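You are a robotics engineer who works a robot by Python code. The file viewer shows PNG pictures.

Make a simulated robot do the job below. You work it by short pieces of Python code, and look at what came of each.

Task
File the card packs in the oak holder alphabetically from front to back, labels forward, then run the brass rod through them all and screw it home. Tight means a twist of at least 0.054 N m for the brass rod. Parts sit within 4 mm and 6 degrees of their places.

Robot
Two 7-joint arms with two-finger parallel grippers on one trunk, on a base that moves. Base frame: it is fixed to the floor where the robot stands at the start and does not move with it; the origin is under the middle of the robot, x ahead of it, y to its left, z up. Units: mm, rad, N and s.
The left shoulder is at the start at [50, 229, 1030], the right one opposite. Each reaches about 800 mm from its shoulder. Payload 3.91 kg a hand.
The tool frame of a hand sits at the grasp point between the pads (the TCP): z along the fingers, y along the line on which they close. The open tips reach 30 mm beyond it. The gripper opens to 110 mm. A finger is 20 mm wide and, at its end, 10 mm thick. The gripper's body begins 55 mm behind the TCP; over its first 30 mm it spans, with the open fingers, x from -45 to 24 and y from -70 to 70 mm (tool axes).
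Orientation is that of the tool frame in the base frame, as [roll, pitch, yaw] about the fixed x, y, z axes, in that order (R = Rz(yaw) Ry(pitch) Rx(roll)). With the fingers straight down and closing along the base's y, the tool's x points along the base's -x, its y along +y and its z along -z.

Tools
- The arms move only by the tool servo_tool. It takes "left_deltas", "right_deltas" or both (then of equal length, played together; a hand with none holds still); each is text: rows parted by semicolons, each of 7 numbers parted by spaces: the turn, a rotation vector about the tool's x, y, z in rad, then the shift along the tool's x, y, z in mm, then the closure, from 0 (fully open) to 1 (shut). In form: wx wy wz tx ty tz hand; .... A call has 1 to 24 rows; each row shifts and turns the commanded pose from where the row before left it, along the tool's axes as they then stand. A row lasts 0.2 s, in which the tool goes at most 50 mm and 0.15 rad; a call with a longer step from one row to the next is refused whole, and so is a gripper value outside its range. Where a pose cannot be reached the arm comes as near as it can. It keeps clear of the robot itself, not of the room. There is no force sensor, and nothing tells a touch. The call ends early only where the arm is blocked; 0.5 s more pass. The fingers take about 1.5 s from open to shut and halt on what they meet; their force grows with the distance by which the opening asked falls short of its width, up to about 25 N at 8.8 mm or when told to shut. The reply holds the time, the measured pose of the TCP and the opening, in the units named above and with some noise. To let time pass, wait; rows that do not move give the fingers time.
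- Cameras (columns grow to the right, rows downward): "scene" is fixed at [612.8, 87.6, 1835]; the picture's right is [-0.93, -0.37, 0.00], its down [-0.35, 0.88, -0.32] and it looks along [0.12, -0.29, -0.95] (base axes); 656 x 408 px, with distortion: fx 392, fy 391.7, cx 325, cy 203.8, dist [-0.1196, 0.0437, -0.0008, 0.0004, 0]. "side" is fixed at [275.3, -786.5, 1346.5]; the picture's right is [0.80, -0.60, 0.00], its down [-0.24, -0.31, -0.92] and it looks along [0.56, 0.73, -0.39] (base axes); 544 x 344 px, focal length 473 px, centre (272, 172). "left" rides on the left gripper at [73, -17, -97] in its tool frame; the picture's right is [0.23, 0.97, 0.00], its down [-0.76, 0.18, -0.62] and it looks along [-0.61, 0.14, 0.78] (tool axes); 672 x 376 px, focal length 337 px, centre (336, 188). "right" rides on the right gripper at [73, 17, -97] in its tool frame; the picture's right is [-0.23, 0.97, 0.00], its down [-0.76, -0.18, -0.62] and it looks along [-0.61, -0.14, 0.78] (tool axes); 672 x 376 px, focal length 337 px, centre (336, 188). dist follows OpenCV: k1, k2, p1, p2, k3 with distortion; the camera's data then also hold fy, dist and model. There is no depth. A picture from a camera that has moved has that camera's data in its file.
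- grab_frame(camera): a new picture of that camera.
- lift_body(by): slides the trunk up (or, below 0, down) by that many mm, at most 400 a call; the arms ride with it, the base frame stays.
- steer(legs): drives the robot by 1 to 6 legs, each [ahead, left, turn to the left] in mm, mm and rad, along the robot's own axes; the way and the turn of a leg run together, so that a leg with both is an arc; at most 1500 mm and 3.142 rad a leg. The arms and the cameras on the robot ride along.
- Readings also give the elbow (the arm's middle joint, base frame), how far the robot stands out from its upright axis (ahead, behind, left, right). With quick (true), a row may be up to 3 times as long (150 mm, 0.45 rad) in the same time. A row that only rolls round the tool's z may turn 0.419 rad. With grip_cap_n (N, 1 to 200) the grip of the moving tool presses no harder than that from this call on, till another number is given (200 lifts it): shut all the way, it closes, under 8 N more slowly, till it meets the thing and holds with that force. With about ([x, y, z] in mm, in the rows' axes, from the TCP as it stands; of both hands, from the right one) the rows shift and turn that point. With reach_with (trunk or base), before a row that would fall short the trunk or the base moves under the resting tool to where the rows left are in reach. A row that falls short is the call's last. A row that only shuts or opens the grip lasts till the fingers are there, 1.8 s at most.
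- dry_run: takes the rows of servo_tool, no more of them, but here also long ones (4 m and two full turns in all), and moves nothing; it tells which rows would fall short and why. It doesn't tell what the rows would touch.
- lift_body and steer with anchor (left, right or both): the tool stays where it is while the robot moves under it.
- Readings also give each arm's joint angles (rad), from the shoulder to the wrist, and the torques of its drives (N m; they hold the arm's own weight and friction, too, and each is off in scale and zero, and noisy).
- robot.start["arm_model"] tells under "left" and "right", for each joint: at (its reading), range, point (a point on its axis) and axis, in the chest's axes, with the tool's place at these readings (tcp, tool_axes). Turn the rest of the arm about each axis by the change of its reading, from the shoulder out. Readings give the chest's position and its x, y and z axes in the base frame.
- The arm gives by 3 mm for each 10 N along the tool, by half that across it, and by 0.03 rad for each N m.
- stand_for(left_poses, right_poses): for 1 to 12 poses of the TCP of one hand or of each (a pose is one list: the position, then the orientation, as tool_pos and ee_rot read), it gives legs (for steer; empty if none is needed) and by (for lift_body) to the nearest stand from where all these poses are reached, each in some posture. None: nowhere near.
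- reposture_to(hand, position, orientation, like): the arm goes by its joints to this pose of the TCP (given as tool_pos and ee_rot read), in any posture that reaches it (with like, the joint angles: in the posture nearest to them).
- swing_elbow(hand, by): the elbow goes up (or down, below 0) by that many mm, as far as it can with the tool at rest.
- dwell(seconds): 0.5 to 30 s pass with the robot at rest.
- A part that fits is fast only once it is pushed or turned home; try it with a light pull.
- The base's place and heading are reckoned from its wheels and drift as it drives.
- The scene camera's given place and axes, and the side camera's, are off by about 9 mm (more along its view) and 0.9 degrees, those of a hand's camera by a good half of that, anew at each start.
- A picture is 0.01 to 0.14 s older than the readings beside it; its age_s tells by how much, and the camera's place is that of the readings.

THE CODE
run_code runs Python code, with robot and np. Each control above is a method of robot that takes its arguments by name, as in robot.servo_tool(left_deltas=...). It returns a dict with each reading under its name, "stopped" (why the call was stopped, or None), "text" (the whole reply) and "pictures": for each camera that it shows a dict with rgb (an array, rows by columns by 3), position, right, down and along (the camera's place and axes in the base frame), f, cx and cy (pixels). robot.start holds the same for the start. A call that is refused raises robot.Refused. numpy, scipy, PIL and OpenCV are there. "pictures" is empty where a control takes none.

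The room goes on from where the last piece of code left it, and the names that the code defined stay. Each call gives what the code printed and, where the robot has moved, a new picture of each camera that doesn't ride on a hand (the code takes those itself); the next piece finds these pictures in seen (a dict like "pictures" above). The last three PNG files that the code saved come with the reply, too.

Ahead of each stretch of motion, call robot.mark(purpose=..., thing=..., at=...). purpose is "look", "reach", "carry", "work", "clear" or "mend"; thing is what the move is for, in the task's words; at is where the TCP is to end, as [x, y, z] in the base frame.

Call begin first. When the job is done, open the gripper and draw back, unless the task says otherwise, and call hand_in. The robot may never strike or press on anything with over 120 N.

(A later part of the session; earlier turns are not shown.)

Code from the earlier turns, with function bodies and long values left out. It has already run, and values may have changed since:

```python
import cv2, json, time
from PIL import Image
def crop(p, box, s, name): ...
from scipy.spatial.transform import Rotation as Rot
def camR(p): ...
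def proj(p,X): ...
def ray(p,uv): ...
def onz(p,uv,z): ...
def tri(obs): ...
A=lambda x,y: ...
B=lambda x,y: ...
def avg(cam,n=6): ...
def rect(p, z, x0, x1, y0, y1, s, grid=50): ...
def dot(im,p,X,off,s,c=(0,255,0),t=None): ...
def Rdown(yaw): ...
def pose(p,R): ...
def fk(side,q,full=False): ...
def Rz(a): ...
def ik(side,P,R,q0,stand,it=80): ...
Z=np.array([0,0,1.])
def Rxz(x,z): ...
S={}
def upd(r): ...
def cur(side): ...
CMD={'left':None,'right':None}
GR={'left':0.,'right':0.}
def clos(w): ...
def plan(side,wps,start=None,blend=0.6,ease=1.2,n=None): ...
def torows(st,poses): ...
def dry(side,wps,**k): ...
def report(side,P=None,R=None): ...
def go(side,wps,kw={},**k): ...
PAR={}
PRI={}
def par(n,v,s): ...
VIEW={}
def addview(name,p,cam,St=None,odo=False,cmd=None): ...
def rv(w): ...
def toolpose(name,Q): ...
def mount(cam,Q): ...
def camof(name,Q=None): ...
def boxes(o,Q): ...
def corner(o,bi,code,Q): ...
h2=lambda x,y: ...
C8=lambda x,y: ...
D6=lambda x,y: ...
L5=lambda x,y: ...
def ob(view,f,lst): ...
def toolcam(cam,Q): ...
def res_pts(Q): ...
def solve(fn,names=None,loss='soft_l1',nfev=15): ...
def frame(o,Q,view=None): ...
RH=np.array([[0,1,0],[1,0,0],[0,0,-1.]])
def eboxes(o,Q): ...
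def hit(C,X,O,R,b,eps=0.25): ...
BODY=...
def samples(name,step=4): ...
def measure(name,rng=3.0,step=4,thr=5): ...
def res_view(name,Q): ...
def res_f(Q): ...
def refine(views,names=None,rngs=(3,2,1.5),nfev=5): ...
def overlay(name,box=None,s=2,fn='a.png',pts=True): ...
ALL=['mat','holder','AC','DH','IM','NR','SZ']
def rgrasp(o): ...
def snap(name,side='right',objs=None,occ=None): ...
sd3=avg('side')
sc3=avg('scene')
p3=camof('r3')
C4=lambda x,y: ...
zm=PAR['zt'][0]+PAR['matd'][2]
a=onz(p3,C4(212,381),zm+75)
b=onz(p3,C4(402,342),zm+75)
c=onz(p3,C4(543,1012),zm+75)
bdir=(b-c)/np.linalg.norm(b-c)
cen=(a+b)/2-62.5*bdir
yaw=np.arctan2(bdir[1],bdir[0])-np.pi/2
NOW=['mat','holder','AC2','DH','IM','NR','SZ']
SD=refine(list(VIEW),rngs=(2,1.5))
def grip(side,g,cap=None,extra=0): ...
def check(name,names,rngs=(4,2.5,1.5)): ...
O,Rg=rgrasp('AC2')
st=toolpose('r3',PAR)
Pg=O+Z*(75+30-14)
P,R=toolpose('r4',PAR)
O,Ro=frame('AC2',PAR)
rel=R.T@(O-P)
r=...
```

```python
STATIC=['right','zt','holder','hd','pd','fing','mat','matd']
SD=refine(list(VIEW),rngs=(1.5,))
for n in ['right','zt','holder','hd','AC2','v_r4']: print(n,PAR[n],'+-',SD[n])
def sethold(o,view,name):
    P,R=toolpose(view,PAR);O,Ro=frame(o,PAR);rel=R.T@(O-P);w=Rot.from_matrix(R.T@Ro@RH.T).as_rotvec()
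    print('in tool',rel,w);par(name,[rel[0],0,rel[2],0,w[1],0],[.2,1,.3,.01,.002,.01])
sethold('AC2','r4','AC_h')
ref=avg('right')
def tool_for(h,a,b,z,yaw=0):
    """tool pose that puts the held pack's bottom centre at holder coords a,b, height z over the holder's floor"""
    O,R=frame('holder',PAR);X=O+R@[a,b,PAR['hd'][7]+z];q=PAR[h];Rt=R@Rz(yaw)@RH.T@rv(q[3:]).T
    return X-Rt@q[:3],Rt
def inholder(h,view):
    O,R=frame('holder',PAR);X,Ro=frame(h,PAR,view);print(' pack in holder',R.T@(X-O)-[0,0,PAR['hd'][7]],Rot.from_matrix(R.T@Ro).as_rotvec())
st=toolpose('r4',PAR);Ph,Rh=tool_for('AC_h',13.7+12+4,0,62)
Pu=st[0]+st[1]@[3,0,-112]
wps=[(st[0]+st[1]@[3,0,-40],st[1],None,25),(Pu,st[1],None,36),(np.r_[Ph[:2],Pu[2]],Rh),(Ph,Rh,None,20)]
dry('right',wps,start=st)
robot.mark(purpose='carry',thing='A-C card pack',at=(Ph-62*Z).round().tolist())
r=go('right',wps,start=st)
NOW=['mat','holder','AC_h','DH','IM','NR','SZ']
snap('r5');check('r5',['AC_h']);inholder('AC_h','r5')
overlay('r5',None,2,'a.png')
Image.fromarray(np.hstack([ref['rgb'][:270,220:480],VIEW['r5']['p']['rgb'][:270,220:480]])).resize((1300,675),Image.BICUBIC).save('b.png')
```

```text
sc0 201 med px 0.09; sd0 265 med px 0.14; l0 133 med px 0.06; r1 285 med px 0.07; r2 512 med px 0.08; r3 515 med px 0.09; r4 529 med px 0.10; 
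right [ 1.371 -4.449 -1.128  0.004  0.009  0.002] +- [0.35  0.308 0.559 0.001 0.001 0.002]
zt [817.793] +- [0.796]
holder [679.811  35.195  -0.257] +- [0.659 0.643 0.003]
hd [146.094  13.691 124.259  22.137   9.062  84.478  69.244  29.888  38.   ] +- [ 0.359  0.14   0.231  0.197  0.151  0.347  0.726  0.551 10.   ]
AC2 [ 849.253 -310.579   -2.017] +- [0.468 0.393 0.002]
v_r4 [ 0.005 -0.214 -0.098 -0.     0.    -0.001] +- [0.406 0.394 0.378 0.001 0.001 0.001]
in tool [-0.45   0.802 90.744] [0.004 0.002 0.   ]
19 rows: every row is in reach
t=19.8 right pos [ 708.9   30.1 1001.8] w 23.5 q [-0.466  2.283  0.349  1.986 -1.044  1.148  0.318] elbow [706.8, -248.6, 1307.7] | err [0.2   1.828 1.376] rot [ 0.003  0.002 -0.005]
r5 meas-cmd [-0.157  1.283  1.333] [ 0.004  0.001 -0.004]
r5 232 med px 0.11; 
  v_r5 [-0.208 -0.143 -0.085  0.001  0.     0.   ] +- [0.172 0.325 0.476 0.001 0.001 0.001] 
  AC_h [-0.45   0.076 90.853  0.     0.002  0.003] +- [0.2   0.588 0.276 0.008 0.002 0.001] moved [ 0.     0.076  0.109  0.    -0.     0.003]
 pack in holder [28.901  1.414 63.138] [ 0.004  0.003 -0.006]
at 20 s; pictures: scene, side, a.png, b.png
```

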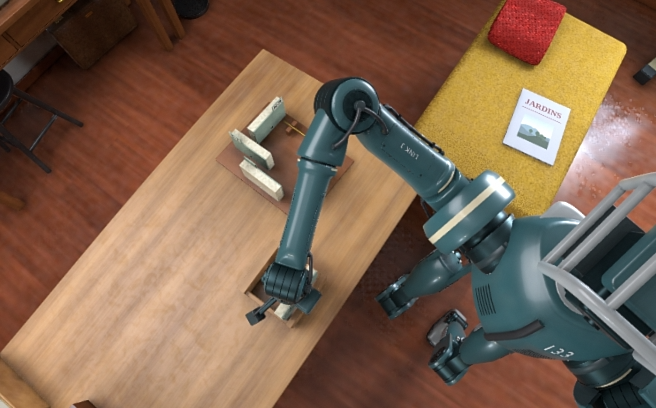

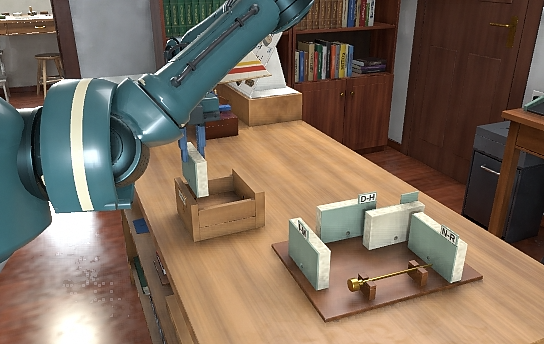

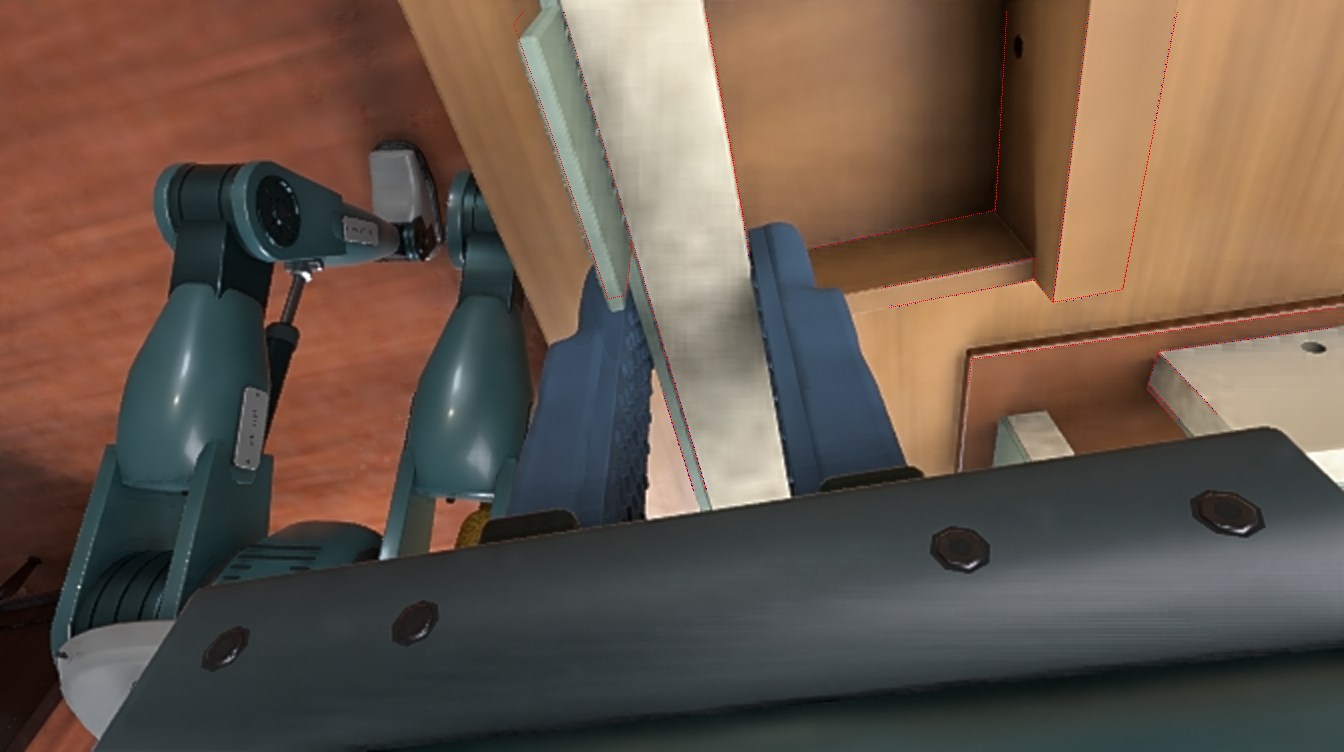

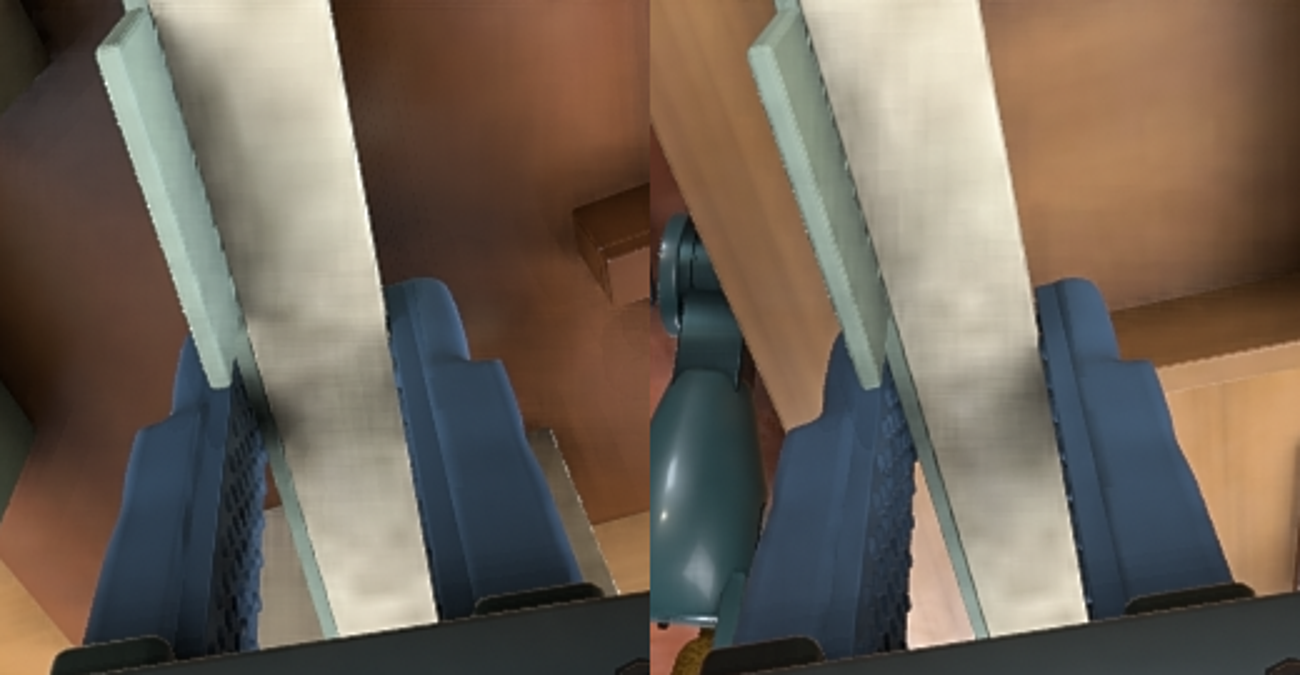

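```python
SD=refine(list(VIEW),rngs=(1.5,))
for n in ['right','zt','holder','hd','AC_h','v_r5']: print(n,PAR[n],'+-',SD[n])
inholder('AC_h','r5')
st=toolpose('r5',PAR);P1,R1=tool_for('AC_h',13.7+12+2.5,0,42.5)
r=go('right',[(P1,R1,None,12)],start=st)
snap('r6');check('r6',['AC_h']);inholder('AC_h','r6')
overlay('r6',None,2,'a.png')
```

```text
sc0 201 med px 0.10; sd0 264 med px 0.14; l0 133 med px 0.06; r1 285 med px 0.07; r2 511 med px 0.08; r3 539 med px 0.09; r4 537 med px 0.10; r5 232 med px 0.07; 
right [ 1.504 -4.526 -1.535  0.004  0.01   0.002] +- [0.327 0.295 0.459 0.001 0.001 0.002]
zt [818.127] +- [0.645]
holder [679.832  35.169  -0.257] +- [0.495 0.467 0.002]
hd [146.457  13.697 124.275  21.981   9.224  84.48   68.609  29.687  38.   ] +- [ 0.278  0.139  0.208  0.128  0.115  0.334  0.409  0.45  10.   ]
AC_h [-0.45  -0.028 90.808  0.     0.002  0.002] +- [0.2   0.614 0.284 0.008 0.002 0.002]
v_r5 [-0.146  0.054 -0.092  0.     0.    -0.   ] +- [0.505 0.567 0.556 0.001 0.001 0.001]
 pack in holder [28.825  1.558 63.042] [ 0.003  0.002 -0.006]
t=20.8 right pos [707.5  28.3 982.1] w 23.5 q [-0.508  2.285  0.335  2.002 -1.079  1.096  0.328] elbow [710.2, -247.2, 1303.2] | err [ 0.217 -0.31   0.979] rot [0.001 0.001 0.001]
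r6 meas-cmd [-0.57  -0.699 -0.042] [0.002 0.    0.001]
r6 226 med px 0.08; 
  v_r6 [ 0.737  0.564 -0.004  0.001  0.     0.001] +- [0.169 0.344 0.447 0.001 0.001 0.001] 
  AC_h [-0.45  -0.035 90.796  0.     0.002  0.002] +- [0.2   0.588 0.271 0.008 0.002 0.001] moved [-0.    -0.007 -0.012  0.     0.     0.   ]
 pack in holder [28.259  0.141 42.466] [0.003 0.002 0.002]
at 21 s; pictures: scene, side, a.png
```

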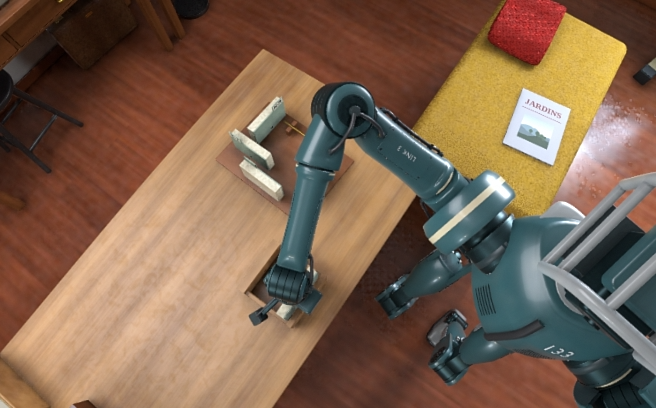

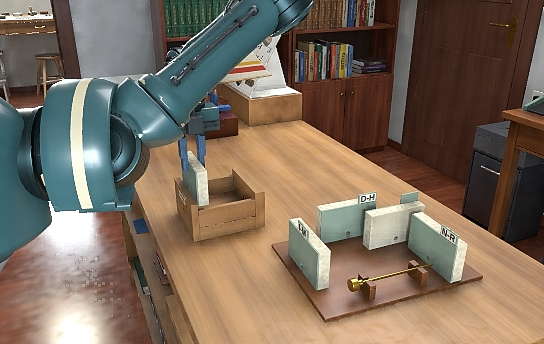

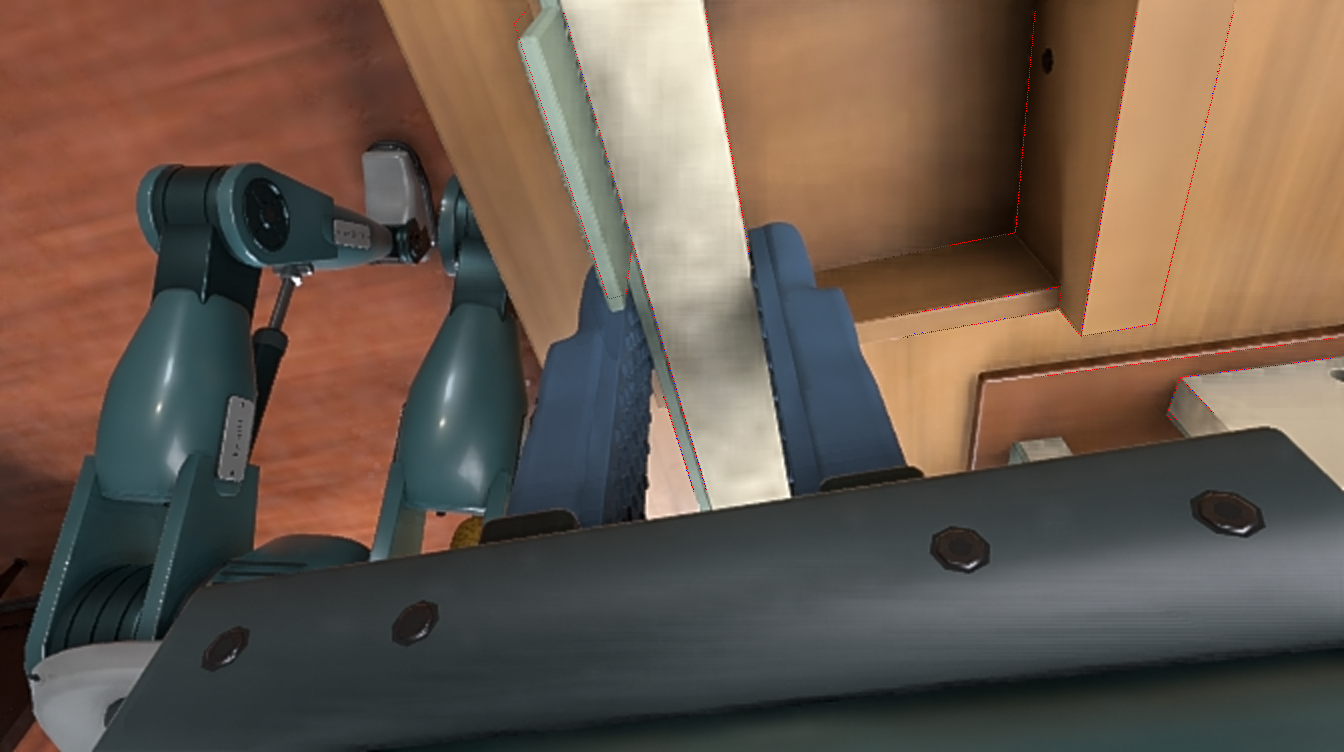

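```python
st=toolpose('r6',PAR);P1,R1=tool_for('AC_h',27.2,0,8);P2,R2=tool_for('AC_h',25.9,0,0.0)
r=go('right',[(P1,R1,None,12),(P2,R2,None,6)],start=st,blend=.3)
print(S['right_joint torques'])
snap('r7');check('r7',['AC_h']);inholder('AC_h','r7')
overlay('r7',None,2,'a.png')
```

```text
t=22.2 right pos [704.5  28.7 939. ] w 23.5 q [-0.613  2.306  0.314  2.016 -1.148  0.984  0.375] elbow [717.2, -226.3, 1294.4] | err [-0.557 -0.495  0.392] rot [-0.006  0.     0.003]
[9.63, 5.67, 4.66, -2.11, 0.02, 0.01, 0.03]
r7 meas-cmd [-0.127 -0.531  0.751] [-0.005 -0.     0.003]
r7 240 med px 0.10; 
  v_r7 [ 0.415 -0.251 -0.145 -0.    -0.001 -0.   ] +- [0.071 0.189 0.096 0.001 0.001 0.001] 
  AC_h [-0.45   0.17  90.899 -0.002  0.002  0.001] +- [0.2   0.589 0.281 0.008 0.002 0.001] moved [ 0.     0.206  0.102 -0.002  0.    -0.001]
 pack in holder [26.791 -1.098  0.508] [-0.004 -0.005  0.004]
at 22 s; pictures: scene, side, a.png
```

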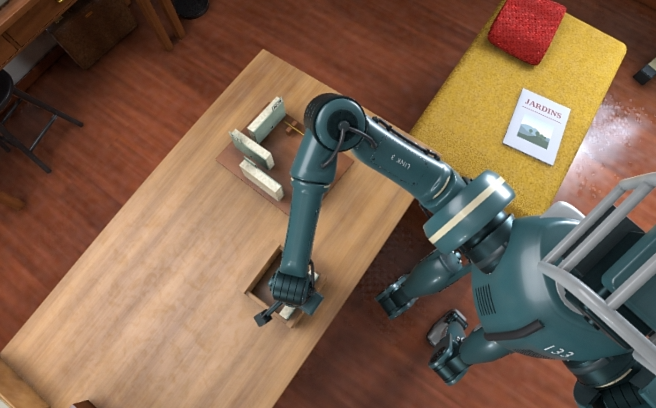

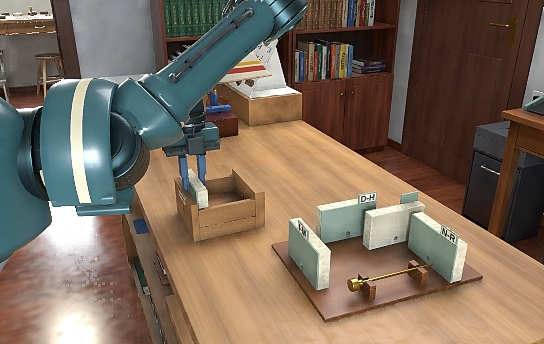

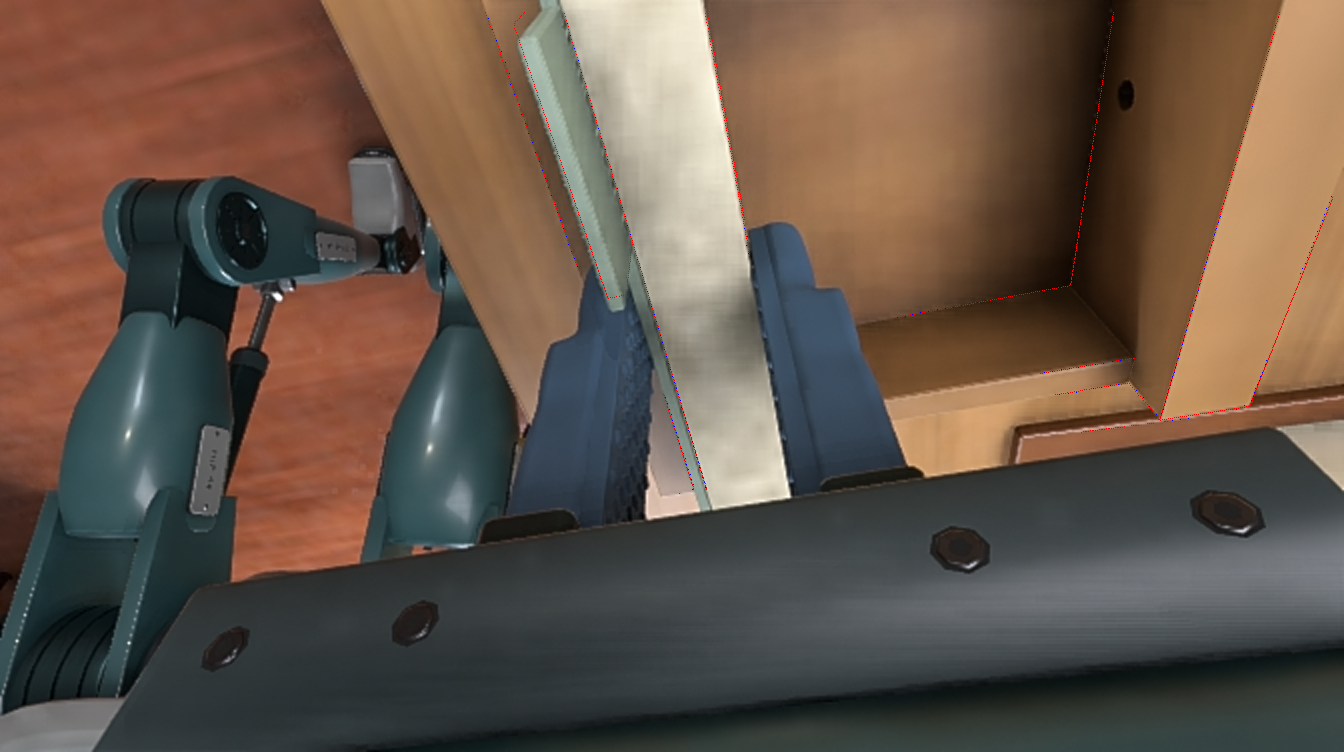

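```python
def release(rows_pre,w,side='right'):
    r=upd(robot.servo_tool(**{side+'_deltas':'; '.join(rows_pre+['0 0 0 0 0 0 %.4f'%clos(w)])}));GR[side]=clos(w);return r
st=toolpose('r7',PAR);P2,R2=tool_for('AC_h',25.8,0,0.2)
pre=torows(st,[(P2,R2,1.0),(P2,R2,1.0)]);CMD['right']=(P2,R2)
r=upd(robot.servo_tool(right_deltas='; '.join(pre)))
robot.mark(purpose='clear',thing='A-C card pack',at=(P2+45*Z).round().tolist())
r=release([],46)
par('AC_f',[26,0,0],[2,1,.02]);NOW=['mat','holder','AC_f','DH','IM','NR','SZ']
snap('r8');check('r8',['AC_f'])
def pregrasp(o,off=35,h=70):
    O,Rg=rgrasp(o);return O+Rg@[off,0,0]+Z*(75+h),Rg
st=toolpose('r8',PAR);Pp,Rg=pregrasp('DH')
wps=[(st[0]+52*Z,st[1],None,25),(Pp+18*Z,Rg),(Pp,Rg,None,25)]
dry('right',wps,start=st)
robot.mark(purpose='reach',thing='D-H card pack',at=(rgrasp('DH')[0]+95*Z).round().tolist())
r=go('right',wps,start=st,blend=.4)
snap('r9');check('r9',['DH'])
overlay('r8',None,2,'a.png');overlay('r9',None,2,'b.png')
```

```text
r8 meas-cmd [-0.149 -0.884  0.552] [-0.002 -0.006 -0.001]
r8 289 med px 0.17; 
  v_r8 [ 0.017  1.142 -0.434  0.001  0.001  0.002] +- [0.084 0.174 0.08  0.001 0.001 0.001] 
  AC_f [26.096  0.002  0.001] +- [0.052 1.    0.001] moved [0.096 0.002 0.001]
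15 rows: every row is in reach
t=27.3 right pos [ 878.1 -213.7  968. ] w 46.6 q [ 0.579  2.004 -0.862  1.723 -1.234  1.299 -1.99 ] elbow [672.6, -420.7, 1232.9] | err [-2.233 -3.337 -2.386] rot [0.001 0.005 0.001]
r9 meas-cmd [-2.144 -3.248 -1.831] [ 0.001  0.005 -0.   ]
r9 331 med px 0.10; 
  v_r9 [ 0.406 -0.464 -1.465  0.001  0.001 -0.001] +- [0.243 0.119 0.132 0.001 0.001 0.001] 
  DH [ 913.734 -221.17     1.269] +- [0.217 0.099 0.001] moved [-0.001 -0.351  0.002]
at 27 s; pictures: scene, side, a.png, b.png
```

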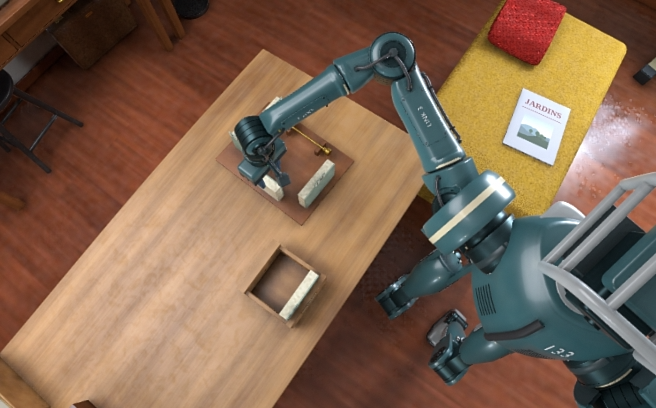

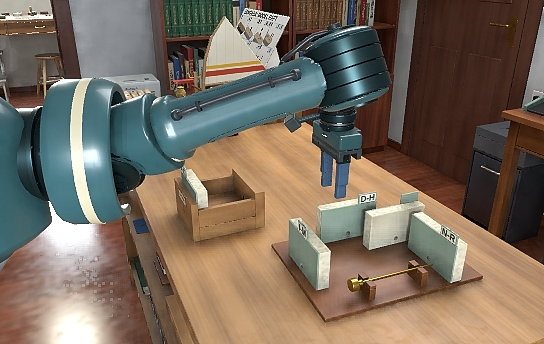

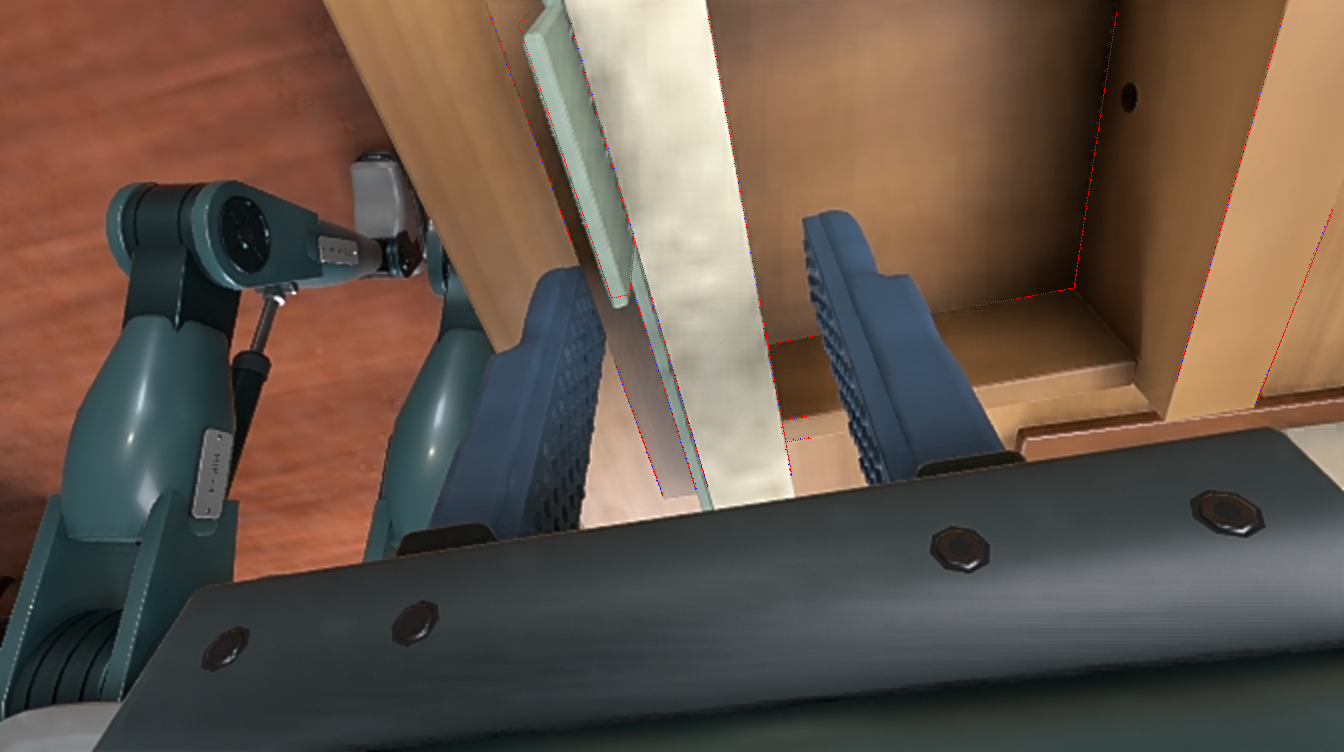

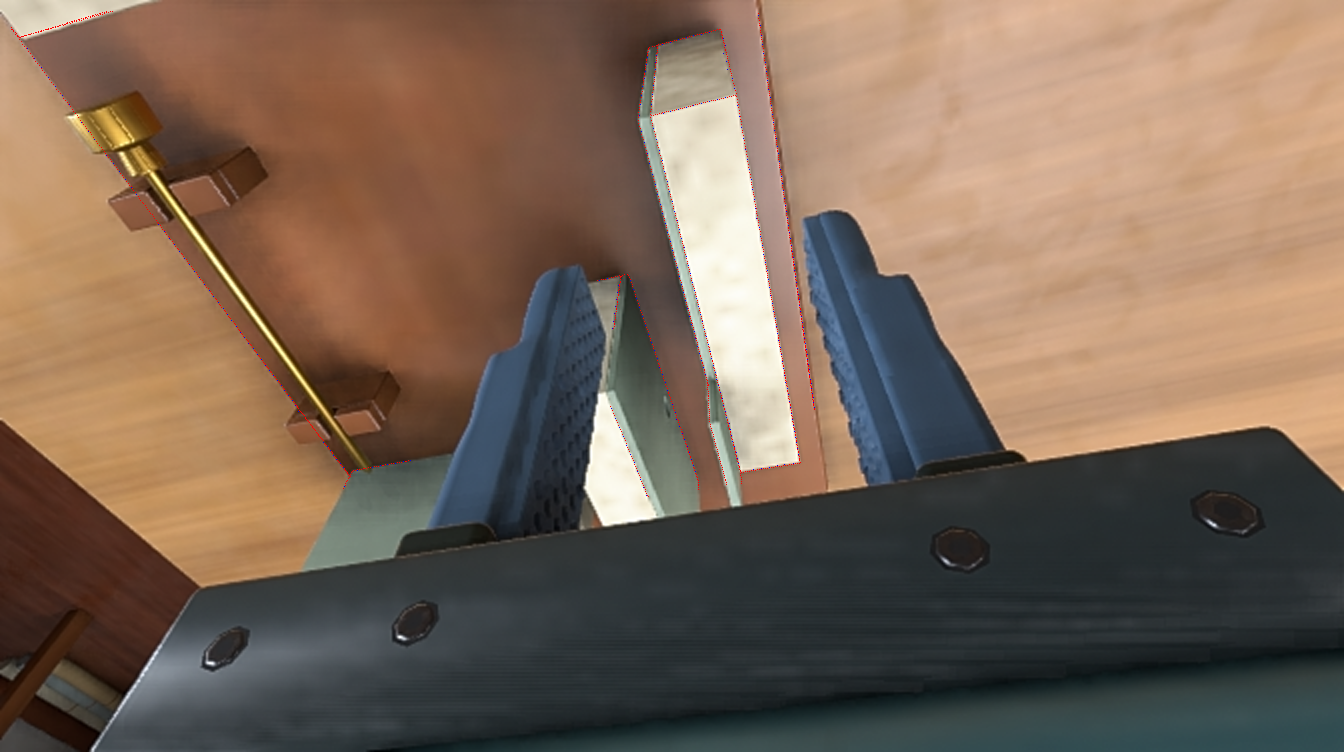

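```python
def pick(o,view,nm,depth=10,label=''):
    O,Rg=rgrasp(o);st=toolpose(view,PAR);Pg=O+Z*(75+30-depth)
    r=go('right',[(Pg+Z*(depth+14),Rg,None,25),(Pg,Rg,None,14)],start=st,blend=.4)
    snap(nm);check(nm,[])
    refine([view,nm],['v_'+view,'v_'+nm,o],rngs=(1.5,));print(PAR[o])
    P,R=toolpose(nm,PAR);O,Ro=frame(o,PAR);rel=R.T@(O-P);print('pack in tool',rel)
    r_=res_view(nm,PAR);n=sum(len(m[0]) for k,m in VIEW[nm]['M'].items() if k[0]==o);print('edge points on pack',n)
    ok=np.abs(rel-[0,0,105-depth]).max()<2.5 and n>40
    if ok: grip('right',1.0);sethold(o,nm,o[:2]+'_h')
    return ok
ok=pick('DH','r9','r10')
overlay('r10',None,2,'a.png')
if ok and 21<S['right_width']<25:
    ref=avg('right')
    st=toolpose('r10',PAR);Ph,Rh=tool_for('DH_h',50.4+4,0,82)
    Pu=st[0]+Z*116
    # pack bottom must clear the A-C tab (94 over the floor) on the way in
    Pv,_=tool_for('DH_h',50.4+14,-6,104)
    wps=[(st[0]+40*Z,st[1],None,25),(Pu,st[1],None,36),(Pv,Rh),(Ph,Rh,None,20)]
    print(Pu,Pv,Ph)
    dry('right',wps,start=st)
```

```text
t=28.6 right pos [ 914.4 -221.5  922.5] w 46.6 q [ 0.527  1.883 -0.894  1.562 -1.29   1.243 -2.063] elbow [692.7, -405.3, 1203.1] | err [ 0.666 -0.33   2.114] rot [-0.005 -0.004 -0.004]
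r10 meas-cmd [ 0.634 -0.177  2.659] [-0.005 -0.003 -0.004]
r10 291 med px 0.09; 
  v_r10 [ 0.044  0.591  0.162 -0.003  0.002  0.   ] +- [0.147 0.053 0.094 0.    0.001 0.   ] 
r9 332 med px 0.10; r10 288 med px 0.08; 
[ 913.647 -221.196    1.269]
pack in tool [ 1.082  0.015 97.897]
edge points on pack 104
at 29 s; pictures: scene, side, a.png
```

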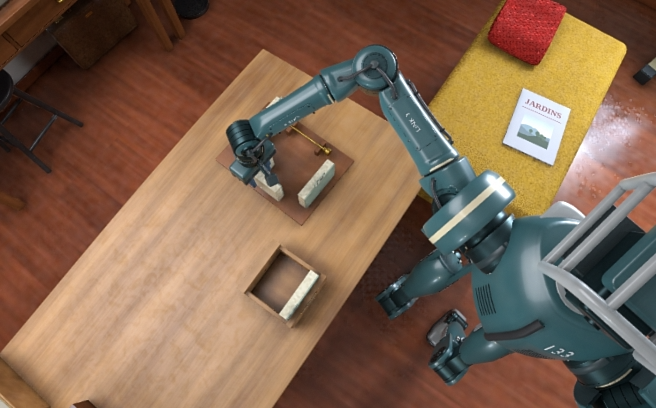

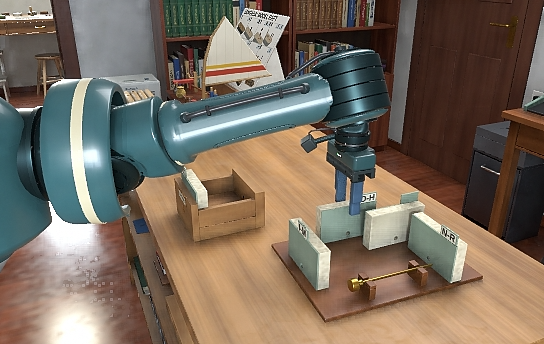

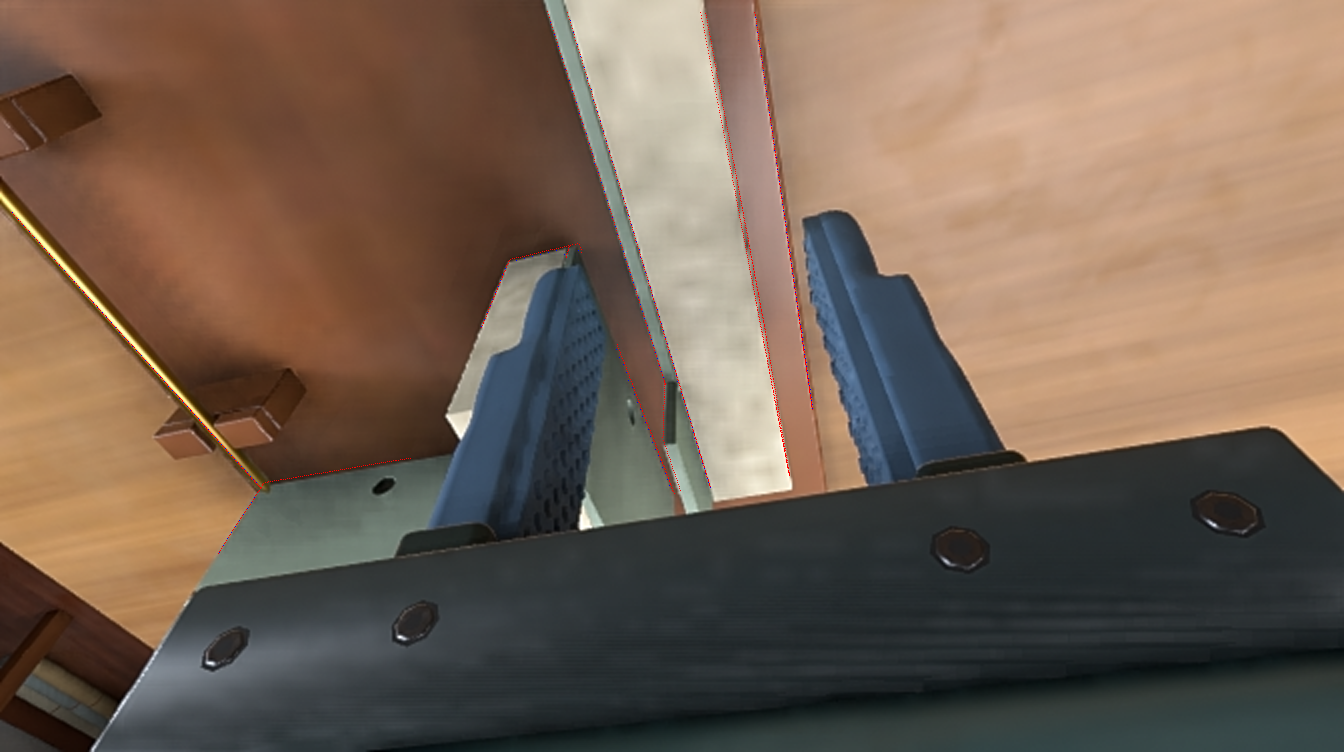

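```python
BODY['right']=np.array([(0,376),(45,368),(75,310),(95,278),(140,276),(141,283),(602,214),(603,200),(672,195),(672,376)])
def fix(o,view,nm,depth):
    O,Rg=rgrasp(o);st=toolpose(view,PAR);Pg=O+Z*(75+30-depth)
    r=go('right',[(Pg,Rg,None,10)],start=st,n=2,ease=.5)
    snap(nm);check(nm,[]);P,R=toolpose(nm,PAR);O,Ro=frame(o,PAR);print('pack in tool',R.T@(O-P))
fix('DH','r10','r11',10)
P,R=toolpose('r11',PAR);rel=R.T@(frame('DH',PAR)[0]-P)
assert abs(rel[2]-95)<1.6
grip('right',1.0);sethold('DH','r11','DH_h')
assert 21<S['right_width']<25
ref=avg('right')
st=toolpose('r11',PAR);Ph,Rh=tool_for('DH_h',50.4+5,0,80)
Pu=st[0]+Z*116
Pv,_=tool_for('DH_h',50.4+16,-8,104)
wps=[(st[0]+40*Z,st[1],None,25),(Pu,st[1],None,36),(Pv,Rh),(Ph,Rh,None,20)]
print(Pu,Pv,Ph)
dry('right',wps,start=st)
```

```text
t=29.4 right pos [ 914.2 -219.4  919.8] w 46.6 q [ 0.531  1.88  -0.902  1.562 -1.283  1.232 -2.077] elbow [697.3, -404.8, 1201.6] | err [ 0.553  1.796 -0.586] rot [ 0.004 -0.001  0.002]
r11 meas-cmd [-0.304  1.323  0.177] [ 0.005 -0.001  0.004]
r11 307 med px 0.13; 
  v_r11 [ 0.047 -0.177  0.148 -0.003  0.003  0.001] +- [0.16  0.055 0.093 0.    0.001 0.   ] 
pack in tool [-0.811 -1.163 95.321]
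t=30.2 right pos [ 914.1 -219.6  919.6] w 23.5 q [ 0.531  1.88  -0.902  1.562 -1.283  1.232 -2.077] elbow [697.3, -404.8, 1201.6] | err [ 0.453  1.596 -0.786] rot [ 0.004 -0.001  0.002]
in tool [-0.811 -1.163 95.321] [ 0.001 -0.002  0.004]
[ 913.39  -220.051 1036.711] [ 742.176   11.143 1047.137] [ 733.566   21.673 1023.137]
18 rows: every row is in reach
at 30 s; pictures: scene, side
```

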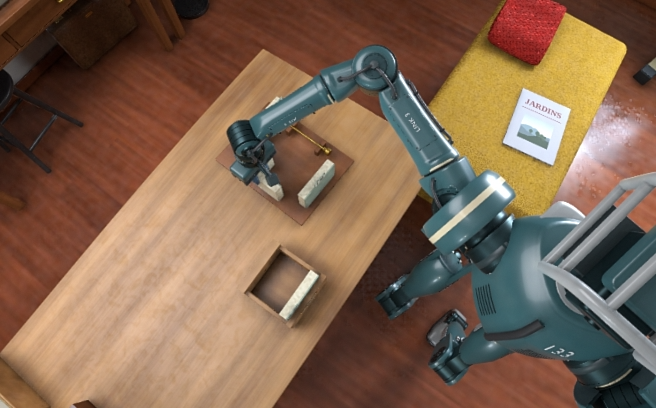

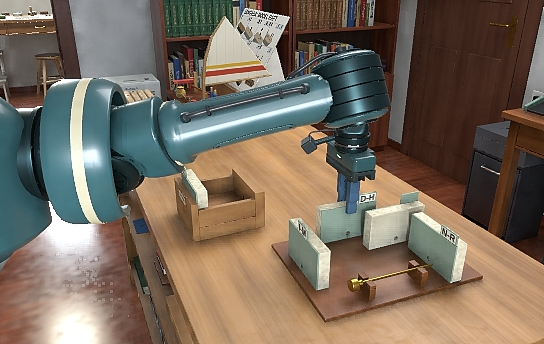

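```python
def fullba(drop=()):
    vs=[n for n in VIEW if n not in drop]
    used=set(o for n in vs for o in VIEW[n]['objs'])
    names=['scene','side','left','right','odo','zt','matd','pd','hd','fing']+sorted(used)+['v_'+n for n in vs if 'P' in VIEW[n]]
    for n in vs: measure(n,1.5)
    # block-sparse jacobian by hand
    for it in range(3):
        idx={};k=0
        for n in names: idx[n]=slice(k,k+len(PAR[n]));k+=len(PAR[n])
        x=np.concatenate([(PAR[n]-PRI[n][0])/PRI[n][1] for n in names]);H=np.eye(k);g=x.copy()
        for v in vs+['F']:
            f=(lambda Q:res_f(Q)) if v=='F' else (lambda Q:res_view(v,Q))
            dep=['left','right','fing'] if v=='F' else [VIEW[v]['cam'],'zt','matd','pd','hd','holder']+VIEW[v]['objs']+(['v_'+v] if 'P' in VIEW[v] else [])+(['odo'] if VIEW[v]['odo'] else [])
            dep=[d for d in dict.fromkeys(dep) if d in idx];r0=f(PAR);J=np.zeros((len(r0),k))
            for d in dep:
                for j in range(len(PAR[d])):
                    Q=dict(PAR);Q[d]=PAR[d].copy();Q[d][j]+=1e-3*PRI[d][1][j];J[:,idx[d].start+j]=(f(Q)-r0)/1e-3
            w=1/(1+r0**2);H+=J.T@(J*w[:,None]);g+=J.T@(w*r0)
        x=x-np.linalg.solve(H,g)
        for n in names: PAR[n]=PRI[n][0]+PRI[n][1]*x[idx[n]]
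    sd_=np.sqrt(np.diag(np.linalg.inv(H)))
    return {n:sd_[idx[n]]*PRI[n][1] for n in names}
t0=time.time();SD=fullba();print(time.time()-t0)
for n in ['right','zt','holder','hd','DH','IM','NR','SZ','AC_f','v_r9','v_r10','v_r11']: print(n,PAR[n],'+-',SD[n])
sethold('DH','r11','DH_h')
st=toolpose('r11',PAR);Ph,Rh=tool_for('DH_h',50.4+9,0,46);Pm,_=tool_for('DH_h',50.4+11,0,84)
Pu=st[0]+Z*116
Pv,_=tool_for('DH_h',50.4+18,-8,104)
wps=[(st[0]+40*Z,st[1],None,25),(Pu,st[1],None,36),(Pv,Rh),(Pm,Rh,None,24),(Ph,Rh,None,18)]
robot.mark(purpose='carry',thing='D-H card pack',at=(Ph-35*Z).round().tolist())
r=go('right',wps,start=st)
NOW=['mat','holder','AC_f','DH_h','IM','NR','SZ']
snap('r12');check('r12',['DH_h']);inholder('DH_h','r12')
overlay('r12',None,2,'a.png')
def cmp(ref,name): Image.fromarray(np.hstack([ref['rgb'][:270,220:480],VIEW[name]['p']['rgb'][:270,220:480]])).resize((1300,675),Image.BICUBIC).save('b.png')
cmp(ref,'r12')
```

```text
7.5197975635528564
right [ 1.486 -4.431 -1.76   0.005  0.011  0.001] +- [0.223 0.216 0.364 0.    0.    0.001]
zt [818.169] +- [0.503]
holder [679.411  34.951  -0.257] +- [0.333 0.326 0.001]
hd [146.424  13.816 124.559  21.753   9.093  84.513  68.469  29.359  38.   ] +- [ 0.227  0.132  0.174  0.061  0.082  0.313  0.329  0.339 10.   ]
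DH [ 913.721 -221.078    1.269] +- [0.262 0.272 0.001]
IM [ 771.877 -261.734   -0.305] +- [0.292 0.288 0.002]
NR [ 972.067 -393.341   -0.307] +- [0.402 0.412 0.002]
SZ [ 974.294 -294.742   -1.853] +- [0.315 0.323 0.001]
AC_f [26.119  0.037  0.   ] +- [0.065 1.    0.001]
v_r9 [ 0.35  -0.476 -1.065  0.002 -0.001 -0.001] +- [0.324 0.298 0.264 0.001 0.001 0.001]
v_r10 [-0.15   0.754  0.595 -0.001  0.001 -0.   ] +- [0.336 0.315 0.267 0.001 0.001 0.001]
v_r11 [ 0.002 -0.016  0.508 -0.002  0.002  0.   ] +- [0.339 0.315 0.267 0.001 0.001 0.001]
in tool [-0.888 -1.3   95.551] [ 0.003 -0.002  0.004]
t=34.4 right pos [739.3  18.4 988.7] w 23.5 q [-0.449  2.292  0.236  1.934 -1.025  1.093  0.199] elbow [705.7, -250.9, 1307.3] | err [ 2.263 -2.123 -0.381] rot [ 0.003 -0.001  0.001]
r12 meas-cmd [ 1.451 -2.375  0.586] [ 0.003 -0.001  0.003]
r12 284 med px 0.08; 
  v_r12 [-0.19   0.768 -0.392  0.     0.001 -0.001] +- [0.095 0.188 0.084 0.001 0.001 0.001] 
  DH_h [-0.888 -0.132 95.508  0.    -0.002  0.002] +- [0.2   0.586 0.269 0.008 0.002 0.001] moved [ 0.    -0.132 -0.043  0.     0.     0.002]
 pack in holder [60.904 -0.943 46.236] [0.003 0.    0.001]
at 34 s; pictures: scene, side, a.png, b.png
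```

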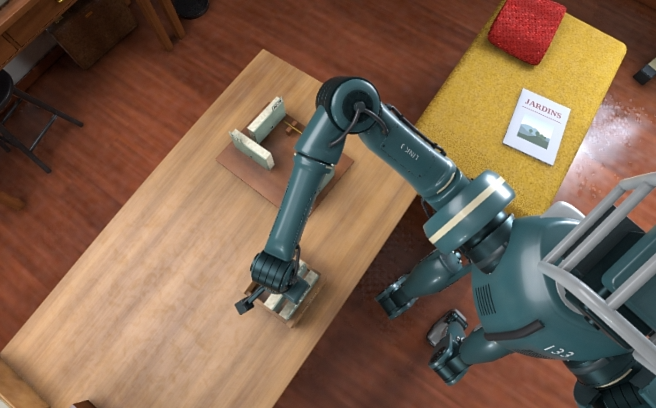

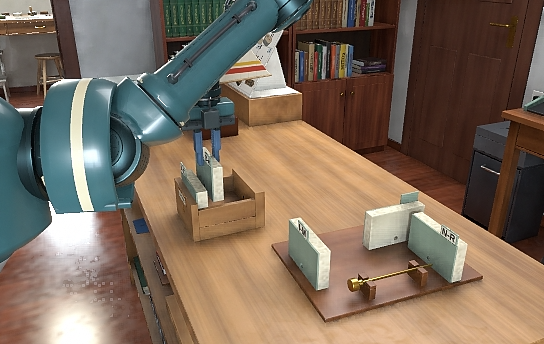

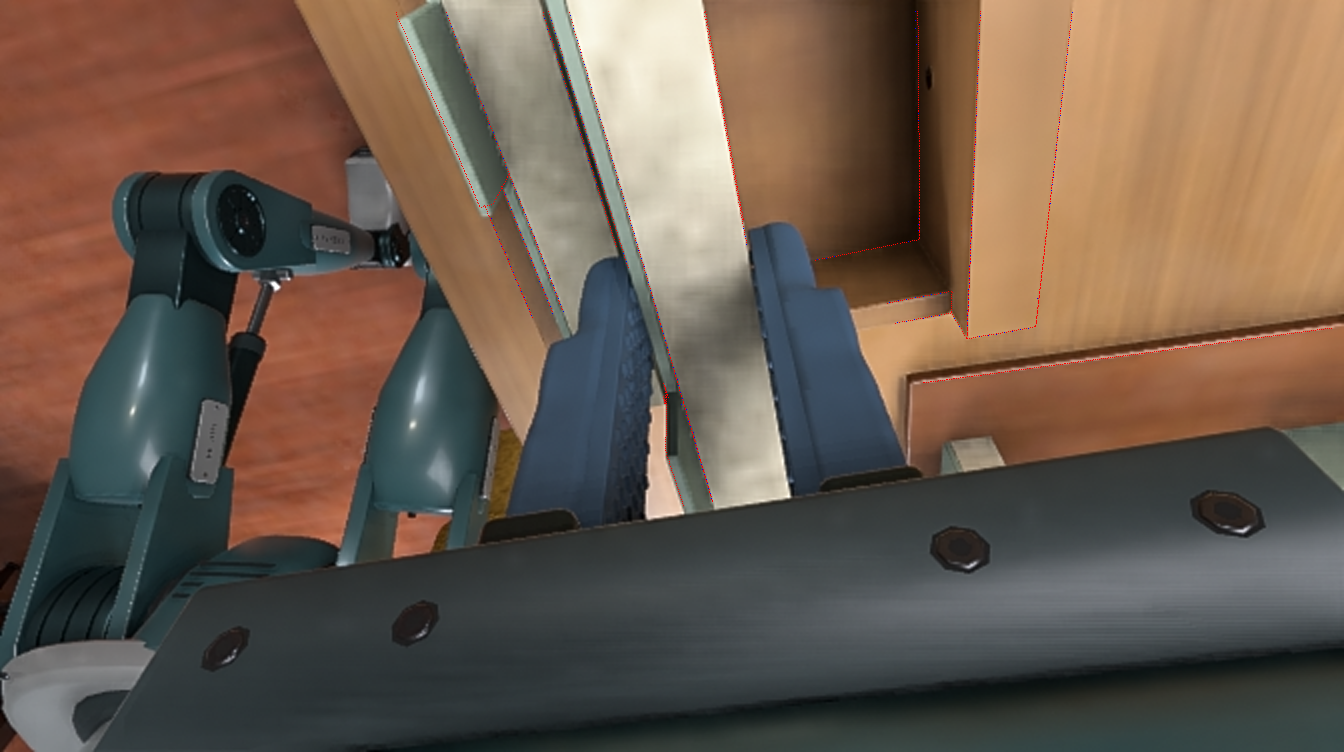

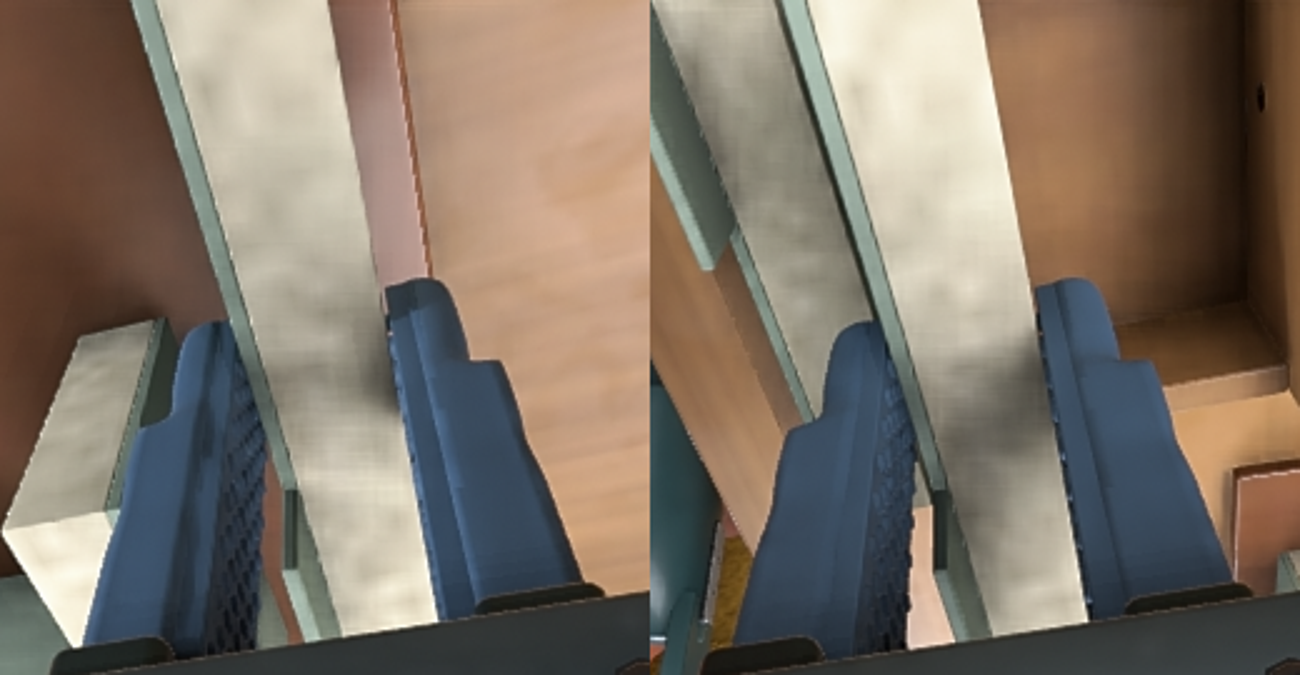

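```python
def lower(h,view,nm,a,b=0.2,a0=None,zs=1.3):
    st=toolpose(view,PAR);O,R=frame('holder',PAR);X,_=frame(h,PAR,view);c=R.T@(X-O)-[0,0,PAR['hd'][7]]
    zf=105-PAR[h][2]+zs
    a0=c[0] if a0 is None else a0
    P0_,R0=tool_for(h,a0,b,min(c[2],43));P1,R1=tool_for(h,min(a0,a+2.5),b,zf+8);P2,R2=tool_for(h,a,b,zf)
    r=go('right',[(P0_,R0,None,3),(P1,R1,None,11),(P2,R2,None,6)],start=st,blend=.25)
    print(S['right_joint torques']);snap(nm);check(nm,[h]);inholder(h,nm)
lower('DH_h','r12','r13',50.2)
overlay('r13',None,2,'a.png');cmp(ref,'r13')
```

```text
t=35.9 right pos [727.9  21.  960. ] w 23.5 q [-0.529  2.318  0.236  1.963 -1.066  0.998  0.265] elbow [707.4, -234.4, 1301.9] | err [-0.404 -2.033  6.17 ] rot [ 0.002 -0.005 -0.011]
[3.16, 5.11, 3.19, -1.38, 0.08, -1.98, -0.07]
r13 meas-cmd [-0.882 -1.732  6.511] [ 0.001 -0.006 -0.01 ]
r13 200 med px 0.11; 
  v_r13 [ 0.605 -0.493  0.316 -0.001 -0.     0.002] +- [0.074 0.166 0.085 0.001 0.001 0.001] 
  DH_h [-0.888  0.195 95.662 -0.    -0.002 -0.013] +- [0.2   0.591 0.28  0.008 0.002 0.002] moved [-0.     0.327  0.154 -0.    -0.    -0.015]
 pack in holder [51.359 -1.903 17.467] [ 0.001 -0.006  0.007]
at 36 s; pictures: scene, side, a.png, b.png
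```

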